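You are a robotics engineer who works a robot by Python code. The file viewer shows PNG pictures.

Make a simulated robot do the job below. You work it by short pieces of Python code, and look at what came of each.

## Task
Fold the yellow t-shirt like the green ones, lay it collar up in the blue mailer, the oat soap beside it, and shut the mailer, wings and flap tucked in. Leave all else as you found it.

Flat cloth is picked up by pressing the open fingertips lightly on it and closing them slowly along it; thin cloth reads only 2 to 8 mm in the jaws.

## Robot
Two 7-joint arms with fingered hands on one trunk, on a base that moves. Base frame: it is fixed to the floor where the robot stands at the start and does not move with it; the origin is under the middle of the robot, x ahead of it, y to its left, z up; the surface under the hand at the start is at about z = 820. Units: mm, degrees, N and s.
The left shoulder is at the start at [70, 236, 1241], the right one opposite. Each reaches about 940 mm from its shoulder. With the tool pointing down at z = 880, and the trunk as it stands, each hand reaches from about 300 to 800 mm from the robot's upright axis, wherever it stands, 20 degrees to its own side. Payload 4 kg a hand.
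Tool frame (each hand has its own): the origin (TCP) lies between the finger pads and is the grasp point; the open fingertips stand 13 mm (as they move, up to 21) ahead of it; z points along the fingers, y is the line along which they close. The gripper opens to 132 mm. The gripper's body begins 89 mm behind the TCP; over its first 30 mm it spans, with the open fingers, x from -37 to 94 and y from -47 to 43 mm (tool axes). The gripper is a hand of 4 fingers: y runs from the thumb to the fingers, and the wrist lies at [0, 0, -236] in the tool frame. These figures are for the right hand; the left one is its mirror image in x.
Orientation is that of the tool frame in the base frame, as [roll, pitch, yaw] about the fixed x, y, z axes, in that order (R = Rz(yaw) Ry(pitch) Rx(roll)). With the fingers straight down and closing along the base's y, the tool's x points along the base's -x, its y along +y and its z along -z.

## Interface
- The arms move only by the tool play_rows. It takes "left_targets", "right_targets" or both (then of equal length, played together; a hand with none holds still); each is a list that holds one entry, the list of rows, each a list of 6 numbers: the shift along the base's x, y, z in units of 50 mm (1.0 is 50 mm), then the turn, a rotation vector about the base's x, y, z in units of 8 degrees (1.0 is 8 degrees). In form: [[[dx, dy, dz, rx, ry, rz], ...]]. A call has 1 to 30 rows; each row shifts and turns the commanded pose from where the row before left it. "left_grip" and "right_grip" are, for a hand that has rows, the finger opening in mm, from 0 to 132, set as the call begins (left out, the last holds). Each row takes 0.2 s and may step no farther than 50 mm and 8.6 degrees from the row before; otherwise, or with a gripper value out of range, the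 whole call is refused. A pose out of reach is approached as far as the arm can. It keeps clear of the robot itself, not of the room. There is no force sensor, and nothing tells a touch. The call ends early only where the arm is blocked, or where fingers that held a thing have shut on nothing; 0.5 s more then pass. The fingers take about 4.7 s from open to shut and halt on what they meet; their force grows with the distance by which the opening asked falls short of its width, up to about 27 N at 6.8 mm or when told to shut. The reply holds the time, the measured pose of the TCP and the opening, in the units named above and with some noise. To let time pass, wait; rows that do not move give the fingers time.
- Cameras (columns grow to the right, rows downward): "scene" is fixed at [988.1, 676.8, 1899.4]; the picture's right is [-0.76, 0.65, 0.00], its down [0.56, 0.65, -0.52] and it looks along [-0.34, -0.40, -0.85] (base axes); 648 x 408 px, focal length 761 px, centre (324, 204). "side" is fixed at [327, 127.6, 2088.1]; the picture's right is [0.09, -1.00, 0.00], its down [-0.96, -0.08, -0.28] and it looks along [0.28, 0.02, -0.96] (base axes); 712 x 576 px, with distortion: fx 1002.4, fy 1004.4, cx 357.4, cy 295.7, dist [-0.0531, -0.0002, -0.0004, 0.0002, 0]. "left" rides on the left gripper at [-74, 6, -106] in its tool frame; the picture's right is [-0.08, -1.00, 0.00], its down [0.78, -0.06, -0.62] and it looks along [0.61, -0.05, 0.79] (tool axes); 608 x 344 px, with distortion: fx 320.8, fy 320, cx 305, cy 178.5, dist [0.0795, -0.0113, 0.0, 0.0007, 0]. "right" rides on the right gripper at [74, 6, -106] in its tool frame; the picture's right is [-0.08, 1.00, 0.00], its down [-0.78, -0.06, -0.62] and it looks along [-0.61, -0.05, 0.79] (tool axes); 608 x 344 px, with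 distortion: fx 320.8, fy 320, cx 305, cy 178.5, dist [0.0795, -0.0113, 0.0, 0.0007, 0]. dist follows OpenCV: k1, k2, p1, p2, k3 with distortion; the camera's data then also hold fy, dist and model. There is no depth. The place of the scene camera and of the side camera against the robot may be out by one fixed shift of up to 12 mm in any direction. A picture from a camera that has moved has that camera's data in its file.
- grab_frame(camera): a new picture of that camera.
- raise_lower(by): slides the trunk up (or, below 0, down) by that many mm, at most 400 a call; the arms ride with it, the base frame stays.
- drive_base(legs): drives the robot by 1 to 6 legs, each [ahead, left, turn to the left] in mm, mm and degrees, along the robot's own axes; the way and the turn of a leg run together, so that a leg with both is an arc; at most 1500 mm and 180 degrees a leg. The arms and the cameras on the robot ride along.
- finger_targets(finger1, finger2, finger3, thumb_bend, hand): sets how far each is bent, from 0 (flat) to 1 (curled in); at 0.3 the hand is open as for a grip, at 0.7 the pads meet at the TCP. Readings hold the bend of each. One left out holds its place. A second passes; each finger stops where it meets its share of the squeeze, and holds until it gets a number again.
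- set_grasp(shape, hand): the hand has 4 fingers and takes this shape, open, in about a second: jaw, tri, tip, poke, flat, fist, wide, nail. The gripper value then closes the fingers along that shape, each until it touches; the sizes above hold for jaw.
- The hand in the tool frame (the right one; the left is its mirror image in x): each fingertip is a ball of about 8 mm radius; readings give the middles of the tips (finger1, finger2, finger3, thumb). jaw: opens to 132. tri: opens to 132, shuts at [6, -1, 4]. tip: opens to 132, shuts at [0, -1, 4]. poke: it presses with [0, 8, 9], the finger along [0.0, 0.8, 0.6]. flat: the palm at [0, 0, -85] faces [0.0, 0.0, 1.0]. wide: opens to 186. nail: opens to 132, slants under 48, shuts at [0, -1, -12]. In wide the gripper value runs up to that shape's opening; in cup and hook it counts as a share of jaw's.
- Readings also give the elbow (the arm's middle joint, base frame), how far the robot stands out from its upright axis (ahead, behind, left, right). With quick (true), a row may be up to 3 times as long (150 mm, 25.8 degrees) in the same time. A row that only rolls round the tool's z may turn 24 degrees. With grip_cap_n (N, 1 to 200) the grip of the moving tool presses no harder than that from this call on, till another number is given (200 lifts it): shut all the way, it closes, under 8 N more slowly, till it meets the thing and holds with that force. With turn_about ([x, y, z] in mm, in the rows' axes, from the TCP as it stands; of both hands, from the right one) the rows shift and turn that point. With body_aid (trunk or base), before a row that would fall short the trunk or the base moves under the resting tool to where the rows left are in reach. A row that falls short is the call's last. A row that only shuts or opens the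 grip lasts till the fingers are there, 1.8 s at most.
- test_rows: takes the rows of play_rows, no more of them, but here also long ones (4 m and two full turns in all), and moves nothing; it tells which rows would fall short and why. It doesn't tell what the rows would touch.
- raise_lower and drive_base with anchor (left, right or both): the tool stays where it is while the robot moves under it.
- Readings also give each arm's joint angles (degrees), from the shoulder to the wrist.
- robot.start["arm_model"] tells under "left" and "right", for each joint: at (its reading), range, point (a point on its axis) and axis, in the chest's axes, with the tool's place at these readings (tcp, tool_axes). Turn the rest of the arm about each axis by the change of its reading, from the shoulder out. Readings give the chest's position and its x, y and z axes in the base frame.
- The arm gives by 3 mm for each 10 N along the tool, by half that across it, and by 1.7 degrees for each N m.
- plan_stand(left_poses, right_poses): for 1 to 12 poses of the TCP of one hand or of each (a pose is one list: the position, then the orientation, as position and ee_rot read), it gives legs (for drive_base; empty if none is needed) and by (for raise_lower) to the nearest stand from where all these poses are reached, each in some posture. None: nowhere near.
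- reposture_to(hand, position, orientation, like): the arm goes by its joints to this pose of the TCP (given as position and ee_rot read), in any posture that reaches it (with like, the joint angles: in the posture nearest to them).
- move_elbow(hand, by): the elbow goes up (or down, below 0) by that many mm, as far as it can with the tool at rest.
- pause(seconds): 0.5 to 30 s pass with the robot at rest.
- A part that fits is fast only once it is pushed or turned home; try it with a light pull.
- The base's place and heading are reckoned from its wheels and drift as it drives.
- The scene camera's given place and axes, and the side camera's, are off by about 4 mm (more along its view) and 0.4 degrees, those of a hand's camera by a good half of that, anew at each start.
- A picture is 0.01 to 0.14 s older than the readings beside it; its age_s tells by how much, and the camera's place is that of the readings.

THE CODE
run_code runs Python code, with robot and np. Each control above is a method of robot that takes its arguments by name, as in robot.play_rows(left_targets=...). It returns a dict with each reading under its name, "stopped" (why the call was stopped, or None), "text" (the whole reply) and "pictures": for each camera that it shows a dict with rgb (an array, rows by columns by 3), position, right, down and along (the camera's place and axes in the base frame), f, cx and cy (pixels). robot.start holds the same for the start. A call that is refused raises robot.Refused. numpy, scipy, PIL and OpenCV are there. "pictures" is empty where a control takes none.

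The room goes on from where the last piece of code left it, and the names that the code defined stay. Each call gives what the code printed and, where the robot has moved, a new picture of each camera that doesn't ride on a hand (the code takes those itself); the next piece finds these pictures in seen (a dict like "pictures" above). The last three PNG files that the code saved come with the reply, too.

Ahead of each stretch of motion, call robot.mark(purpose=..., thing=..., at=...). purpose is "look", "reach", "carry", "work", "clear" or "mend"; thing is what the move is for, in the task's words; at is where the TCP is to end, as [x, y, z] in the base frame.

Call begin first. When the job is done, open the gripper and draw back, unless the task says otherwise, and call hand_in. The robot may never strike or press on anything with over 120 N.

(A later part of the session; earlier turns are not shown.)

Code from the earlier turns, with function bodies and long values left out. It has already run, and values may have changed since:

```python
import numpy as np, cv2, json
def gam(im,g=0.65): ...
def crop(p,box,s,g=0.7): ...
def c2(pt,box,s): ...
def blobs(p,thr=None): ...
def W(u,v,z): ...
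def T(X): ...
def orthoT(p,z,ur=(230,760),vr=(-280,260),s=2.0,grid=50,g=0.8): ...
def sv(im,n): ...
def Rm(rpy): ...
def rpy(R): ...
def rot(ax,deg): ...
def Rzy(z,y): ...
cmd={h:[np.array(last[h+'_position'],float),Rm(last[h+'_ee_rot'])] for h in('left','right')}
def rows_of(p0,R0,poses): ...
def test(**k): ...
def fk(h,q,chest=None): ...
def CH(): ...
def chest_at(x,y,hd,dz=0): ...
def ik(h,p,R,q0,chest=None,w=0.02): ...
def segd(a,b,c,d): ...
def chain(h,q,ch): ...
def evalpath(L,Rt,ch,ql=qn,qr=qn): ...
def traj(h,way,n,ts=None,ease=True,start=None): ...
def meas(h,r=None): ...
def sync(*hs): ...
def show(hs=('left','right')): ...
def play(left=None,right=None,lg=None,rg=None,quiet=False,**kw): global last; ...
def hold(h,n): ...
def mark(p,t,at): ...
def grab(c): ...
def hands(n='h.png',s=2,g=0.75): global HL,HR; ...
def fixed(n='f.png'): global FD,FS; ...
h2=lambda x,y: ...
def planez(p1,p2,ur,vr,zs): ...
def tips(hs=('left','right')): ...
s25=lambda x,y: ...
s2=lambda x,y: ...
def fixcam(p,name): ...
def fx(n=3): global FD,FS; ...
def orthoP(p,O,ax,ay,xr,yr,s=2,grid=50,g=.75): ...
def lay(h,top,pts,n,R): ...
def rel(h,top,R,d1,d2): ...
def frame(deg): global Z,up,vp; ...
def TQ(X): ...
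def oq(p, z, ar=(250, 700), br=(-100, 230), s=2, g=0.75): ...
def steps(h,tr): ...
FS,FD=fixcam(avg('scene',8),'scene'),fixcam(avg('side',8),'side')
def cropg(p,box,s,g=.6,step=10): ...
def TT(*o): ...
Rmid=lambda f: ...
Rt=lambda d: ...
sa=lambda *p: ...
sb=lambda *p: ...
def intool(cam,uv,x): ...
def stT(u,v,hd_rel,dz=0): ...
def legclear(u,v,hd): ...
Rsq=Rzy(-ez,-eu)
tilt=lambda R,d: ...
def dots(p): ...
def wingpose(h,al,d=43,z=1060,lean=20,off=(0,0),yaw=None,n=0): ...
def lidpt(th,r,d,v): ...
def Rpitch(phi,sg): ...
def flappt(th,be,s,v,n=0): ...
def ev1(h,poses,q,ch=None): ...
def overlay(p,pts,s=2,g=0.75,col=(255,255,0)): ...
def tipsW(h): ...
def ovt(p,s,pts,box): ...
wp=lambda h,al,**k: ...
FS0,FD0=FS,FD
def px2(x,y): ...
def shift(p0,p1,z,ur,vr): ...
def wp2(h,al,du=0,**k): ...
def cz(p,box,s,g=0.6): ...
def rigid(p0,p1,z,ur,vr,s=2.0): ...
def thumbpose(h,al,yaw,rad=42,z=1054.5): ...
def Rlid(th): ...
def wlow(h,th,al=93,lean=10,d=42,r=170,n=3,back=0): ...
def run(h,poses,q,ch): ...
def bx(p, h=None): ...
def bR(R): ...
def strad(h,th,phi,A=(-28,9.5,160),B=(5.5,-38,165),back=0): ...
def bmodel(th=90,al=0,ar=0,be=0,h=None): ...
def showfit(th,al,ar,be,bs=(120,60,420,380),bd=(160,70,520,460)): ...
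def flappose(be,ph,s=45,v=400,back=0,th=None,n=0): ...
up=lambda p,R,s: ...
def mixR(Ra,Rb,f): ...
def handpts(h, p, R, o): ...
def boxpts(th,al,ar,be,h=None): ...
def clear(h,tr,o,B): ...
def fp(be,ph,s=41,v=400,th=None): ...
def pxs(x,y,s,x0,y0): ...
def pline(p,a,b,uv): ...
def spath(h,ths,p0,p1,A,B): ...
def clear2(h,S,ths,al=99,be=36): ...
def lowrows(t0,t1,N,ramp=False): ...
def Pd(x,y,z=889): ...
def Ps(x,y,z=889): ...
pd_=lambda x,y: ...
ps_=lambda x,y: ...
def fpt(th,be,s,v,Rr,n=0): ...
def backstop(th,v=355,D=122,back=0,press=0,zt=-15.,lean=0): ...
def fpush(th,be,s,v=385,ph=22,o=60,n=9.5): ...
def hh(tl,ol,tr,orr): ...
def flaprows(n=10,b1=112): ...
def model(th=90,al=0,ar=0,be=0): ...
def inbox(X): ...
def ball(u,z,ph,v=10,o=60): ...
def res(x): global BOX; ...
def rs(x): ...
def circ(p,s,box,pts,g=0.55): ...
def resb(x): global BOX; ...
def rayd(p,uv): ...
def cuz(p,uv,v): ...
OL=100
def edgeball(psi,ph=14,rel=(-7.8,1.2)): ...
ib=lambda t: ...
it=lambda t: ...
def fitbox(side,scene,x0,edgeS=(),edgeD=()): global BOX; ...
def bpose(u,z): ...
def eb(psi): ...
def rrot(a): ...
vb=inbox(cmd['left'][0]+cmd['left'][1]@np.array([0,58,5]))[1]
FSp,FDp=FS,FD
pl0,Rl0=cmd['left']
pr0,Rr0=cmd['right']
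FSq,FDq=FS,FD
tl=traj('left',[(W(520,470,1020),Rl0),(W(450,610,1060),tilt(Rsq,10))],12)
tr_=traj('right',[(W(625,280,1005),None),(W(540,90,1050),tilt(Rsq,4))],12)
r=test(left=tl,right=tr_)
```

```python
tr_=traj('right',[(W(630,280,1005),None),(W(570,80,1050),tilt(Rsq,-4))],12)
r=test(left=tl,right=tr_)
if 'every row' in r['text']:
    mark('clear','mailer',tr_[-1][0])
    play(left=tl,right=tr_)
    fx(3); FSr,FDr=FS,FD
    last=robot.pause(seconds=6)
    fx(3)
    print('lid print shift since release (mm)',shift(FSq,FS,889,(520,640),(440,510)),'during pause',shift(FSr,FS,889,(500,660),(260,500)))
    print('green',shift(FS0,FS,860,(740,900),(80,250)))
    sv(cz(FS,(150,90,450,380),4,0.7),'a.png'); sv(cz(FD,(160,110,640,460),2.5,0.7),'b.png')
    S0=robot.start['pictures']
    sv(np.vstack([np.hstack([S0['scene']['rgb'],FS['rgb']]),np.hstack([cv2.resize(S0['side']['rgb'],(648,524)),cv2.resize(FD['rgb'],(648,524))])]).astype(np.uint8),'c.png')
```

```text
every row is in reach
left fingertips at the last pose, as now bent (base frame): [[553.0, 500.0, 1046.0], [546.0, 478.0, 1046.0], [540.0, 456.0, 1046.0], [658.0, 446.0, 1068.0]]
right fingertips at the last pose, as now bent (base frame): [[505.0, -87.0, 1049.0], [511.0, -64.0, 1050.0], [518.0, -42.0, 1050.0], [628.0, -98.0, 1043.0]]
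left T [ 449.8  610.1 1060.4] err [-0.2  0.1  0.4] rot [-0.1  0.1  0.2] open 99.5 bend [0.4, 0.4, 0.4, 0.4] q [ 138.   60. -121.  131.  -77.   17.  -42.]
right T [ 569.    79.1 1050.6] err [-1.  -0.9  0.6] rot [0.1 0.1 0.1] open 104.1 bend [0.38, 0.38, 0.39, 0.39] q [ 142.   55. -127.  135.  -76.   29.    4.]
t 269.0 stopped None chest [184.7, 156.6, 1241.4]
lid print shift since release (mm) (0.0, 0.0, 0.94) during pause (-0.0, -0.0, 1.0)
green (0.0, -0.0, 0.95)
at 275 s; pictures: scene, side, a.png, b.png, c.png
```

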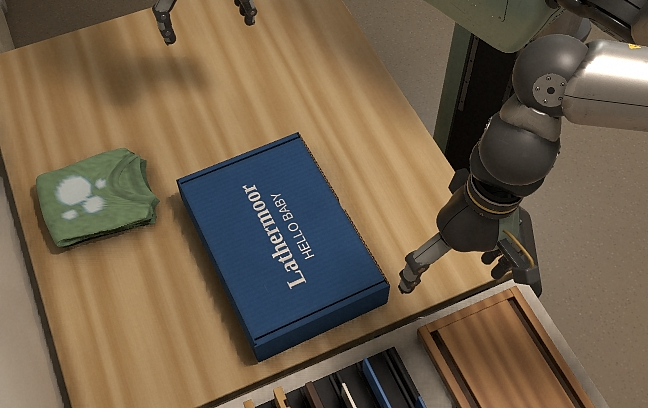

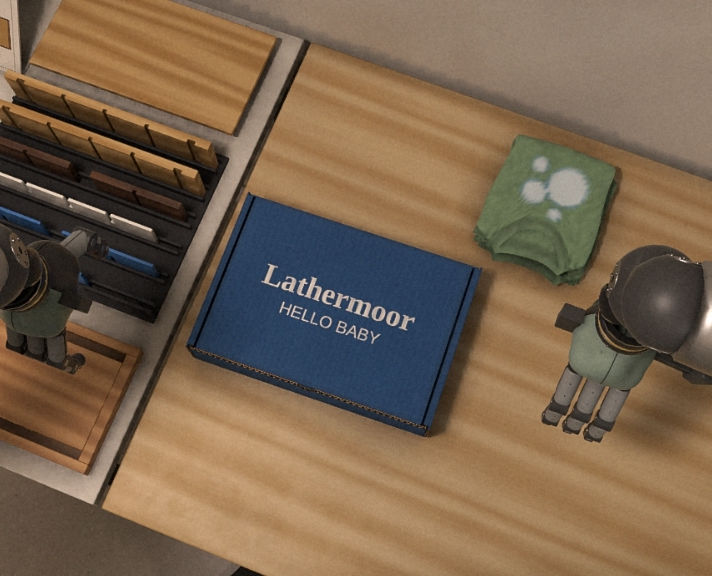

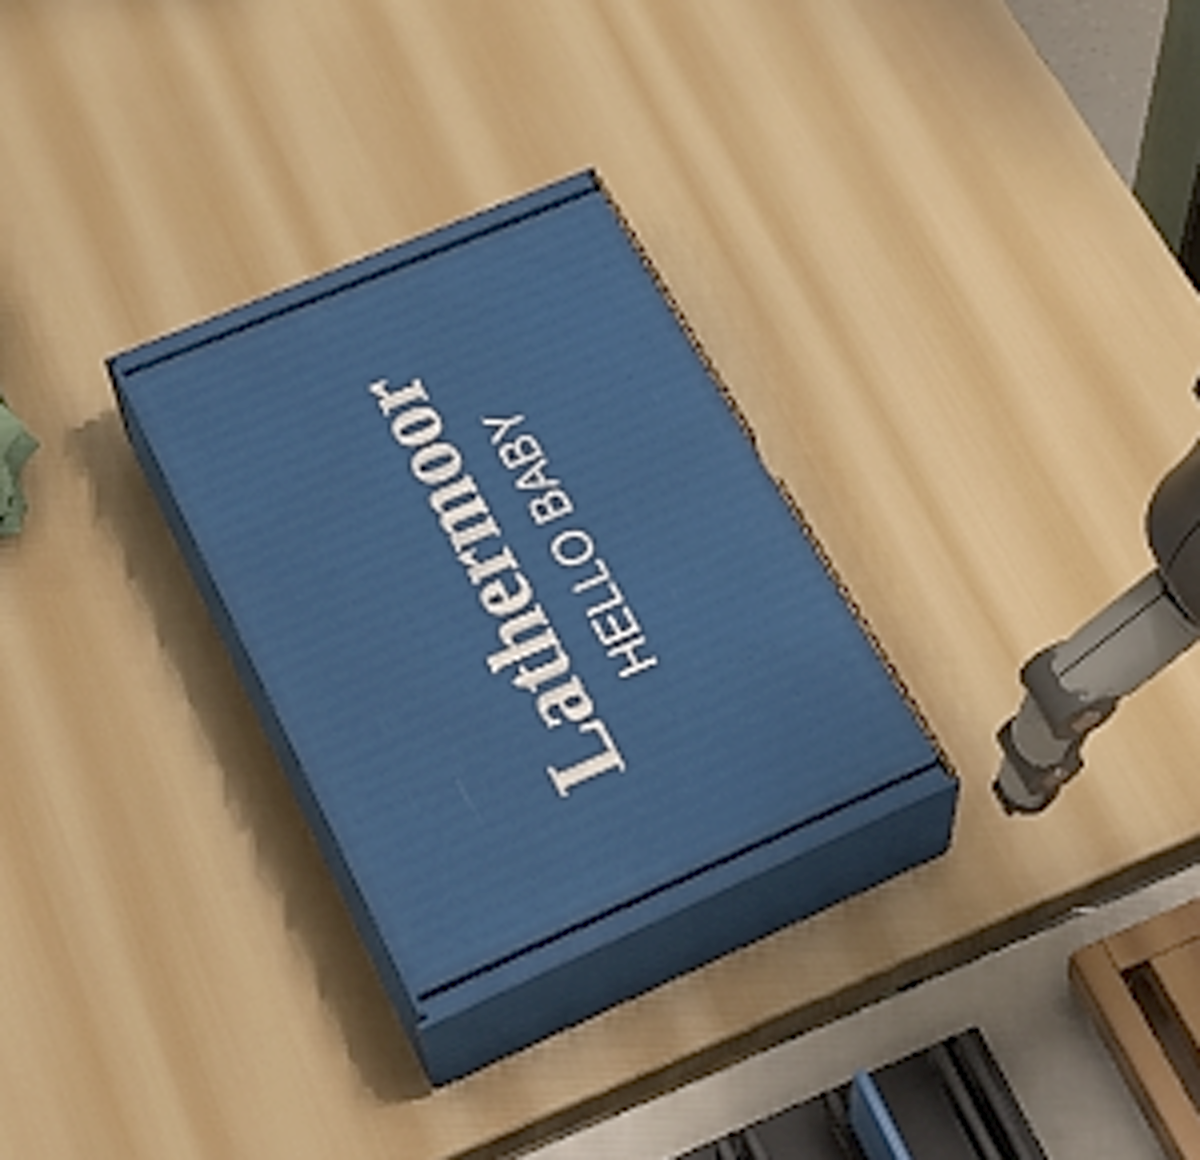

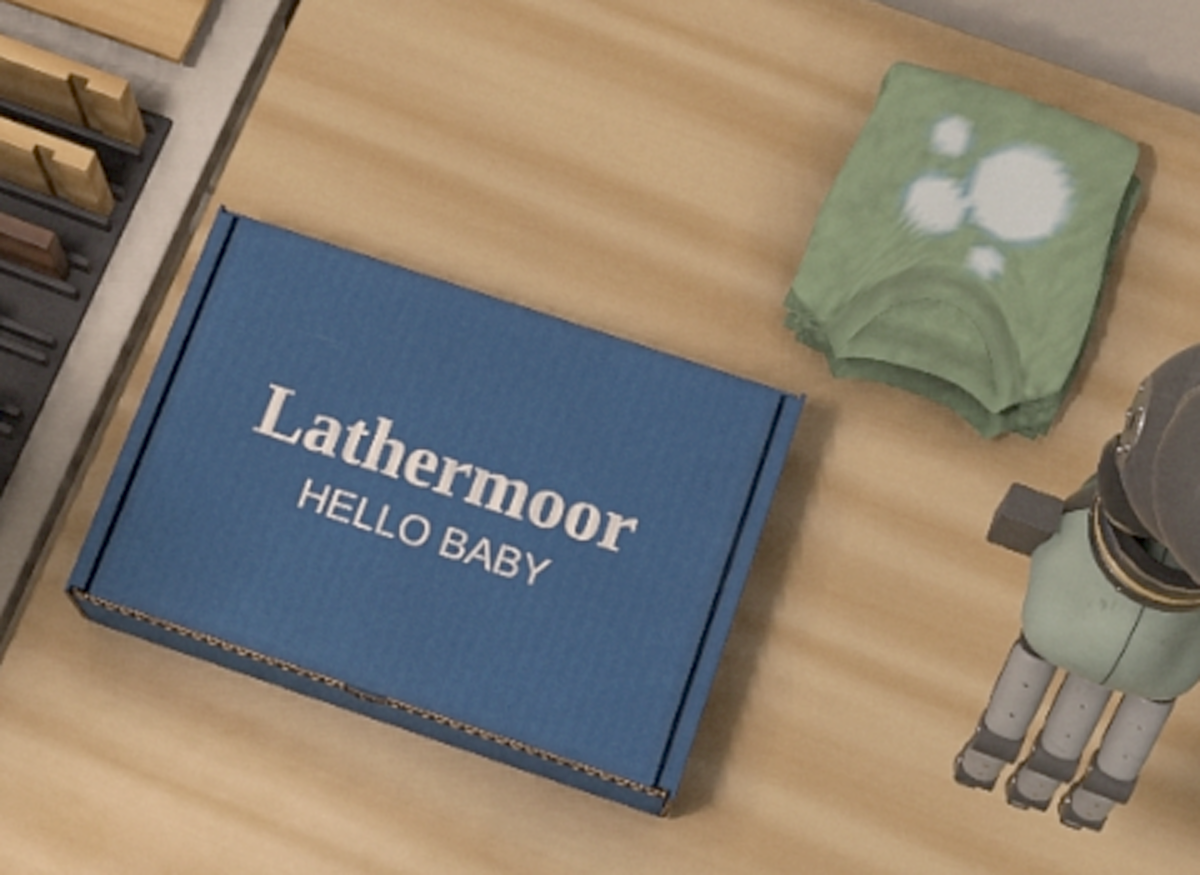

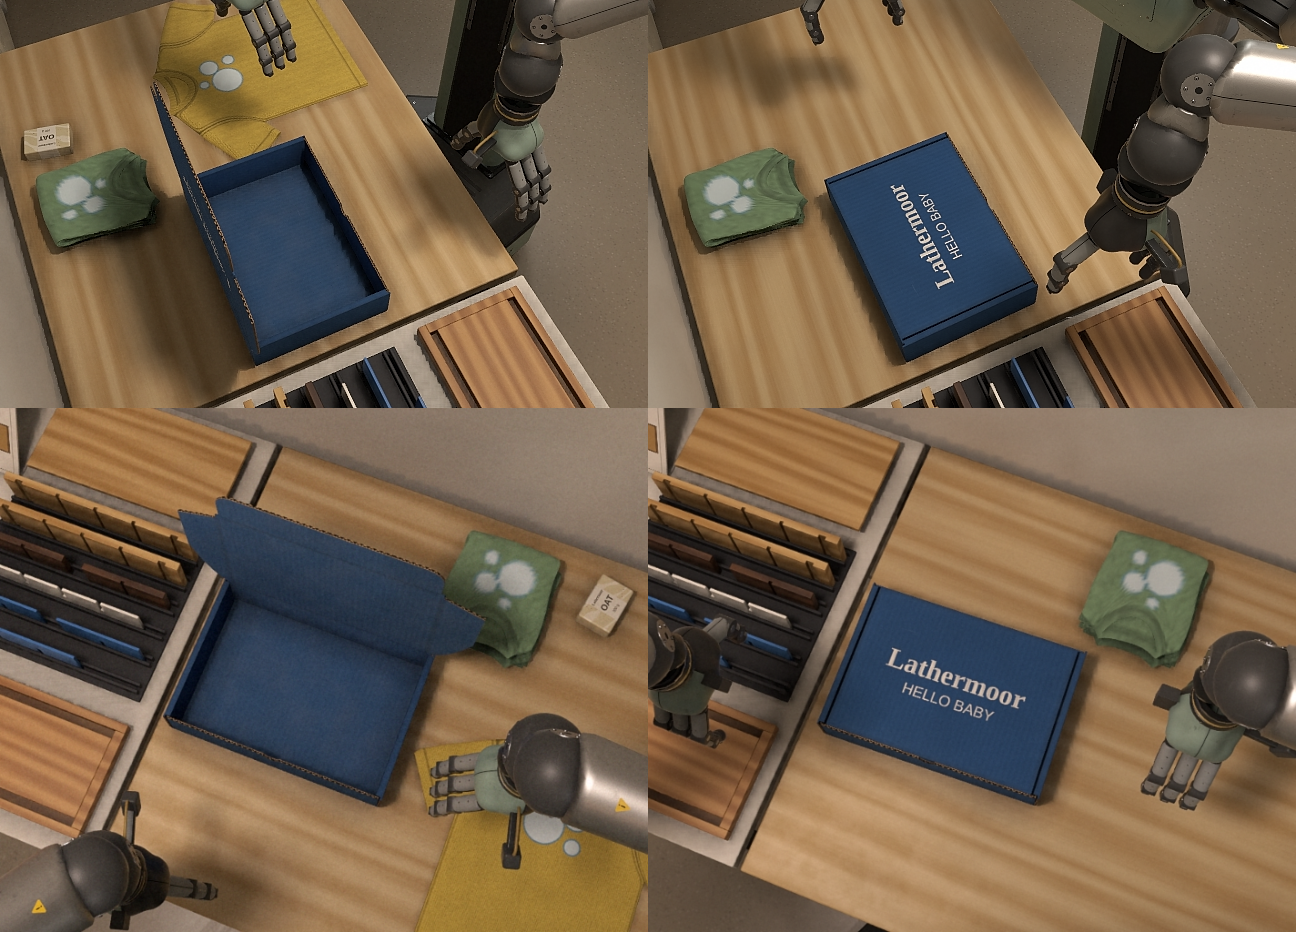

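Request:
hand_in()

```text
Handed in.
```

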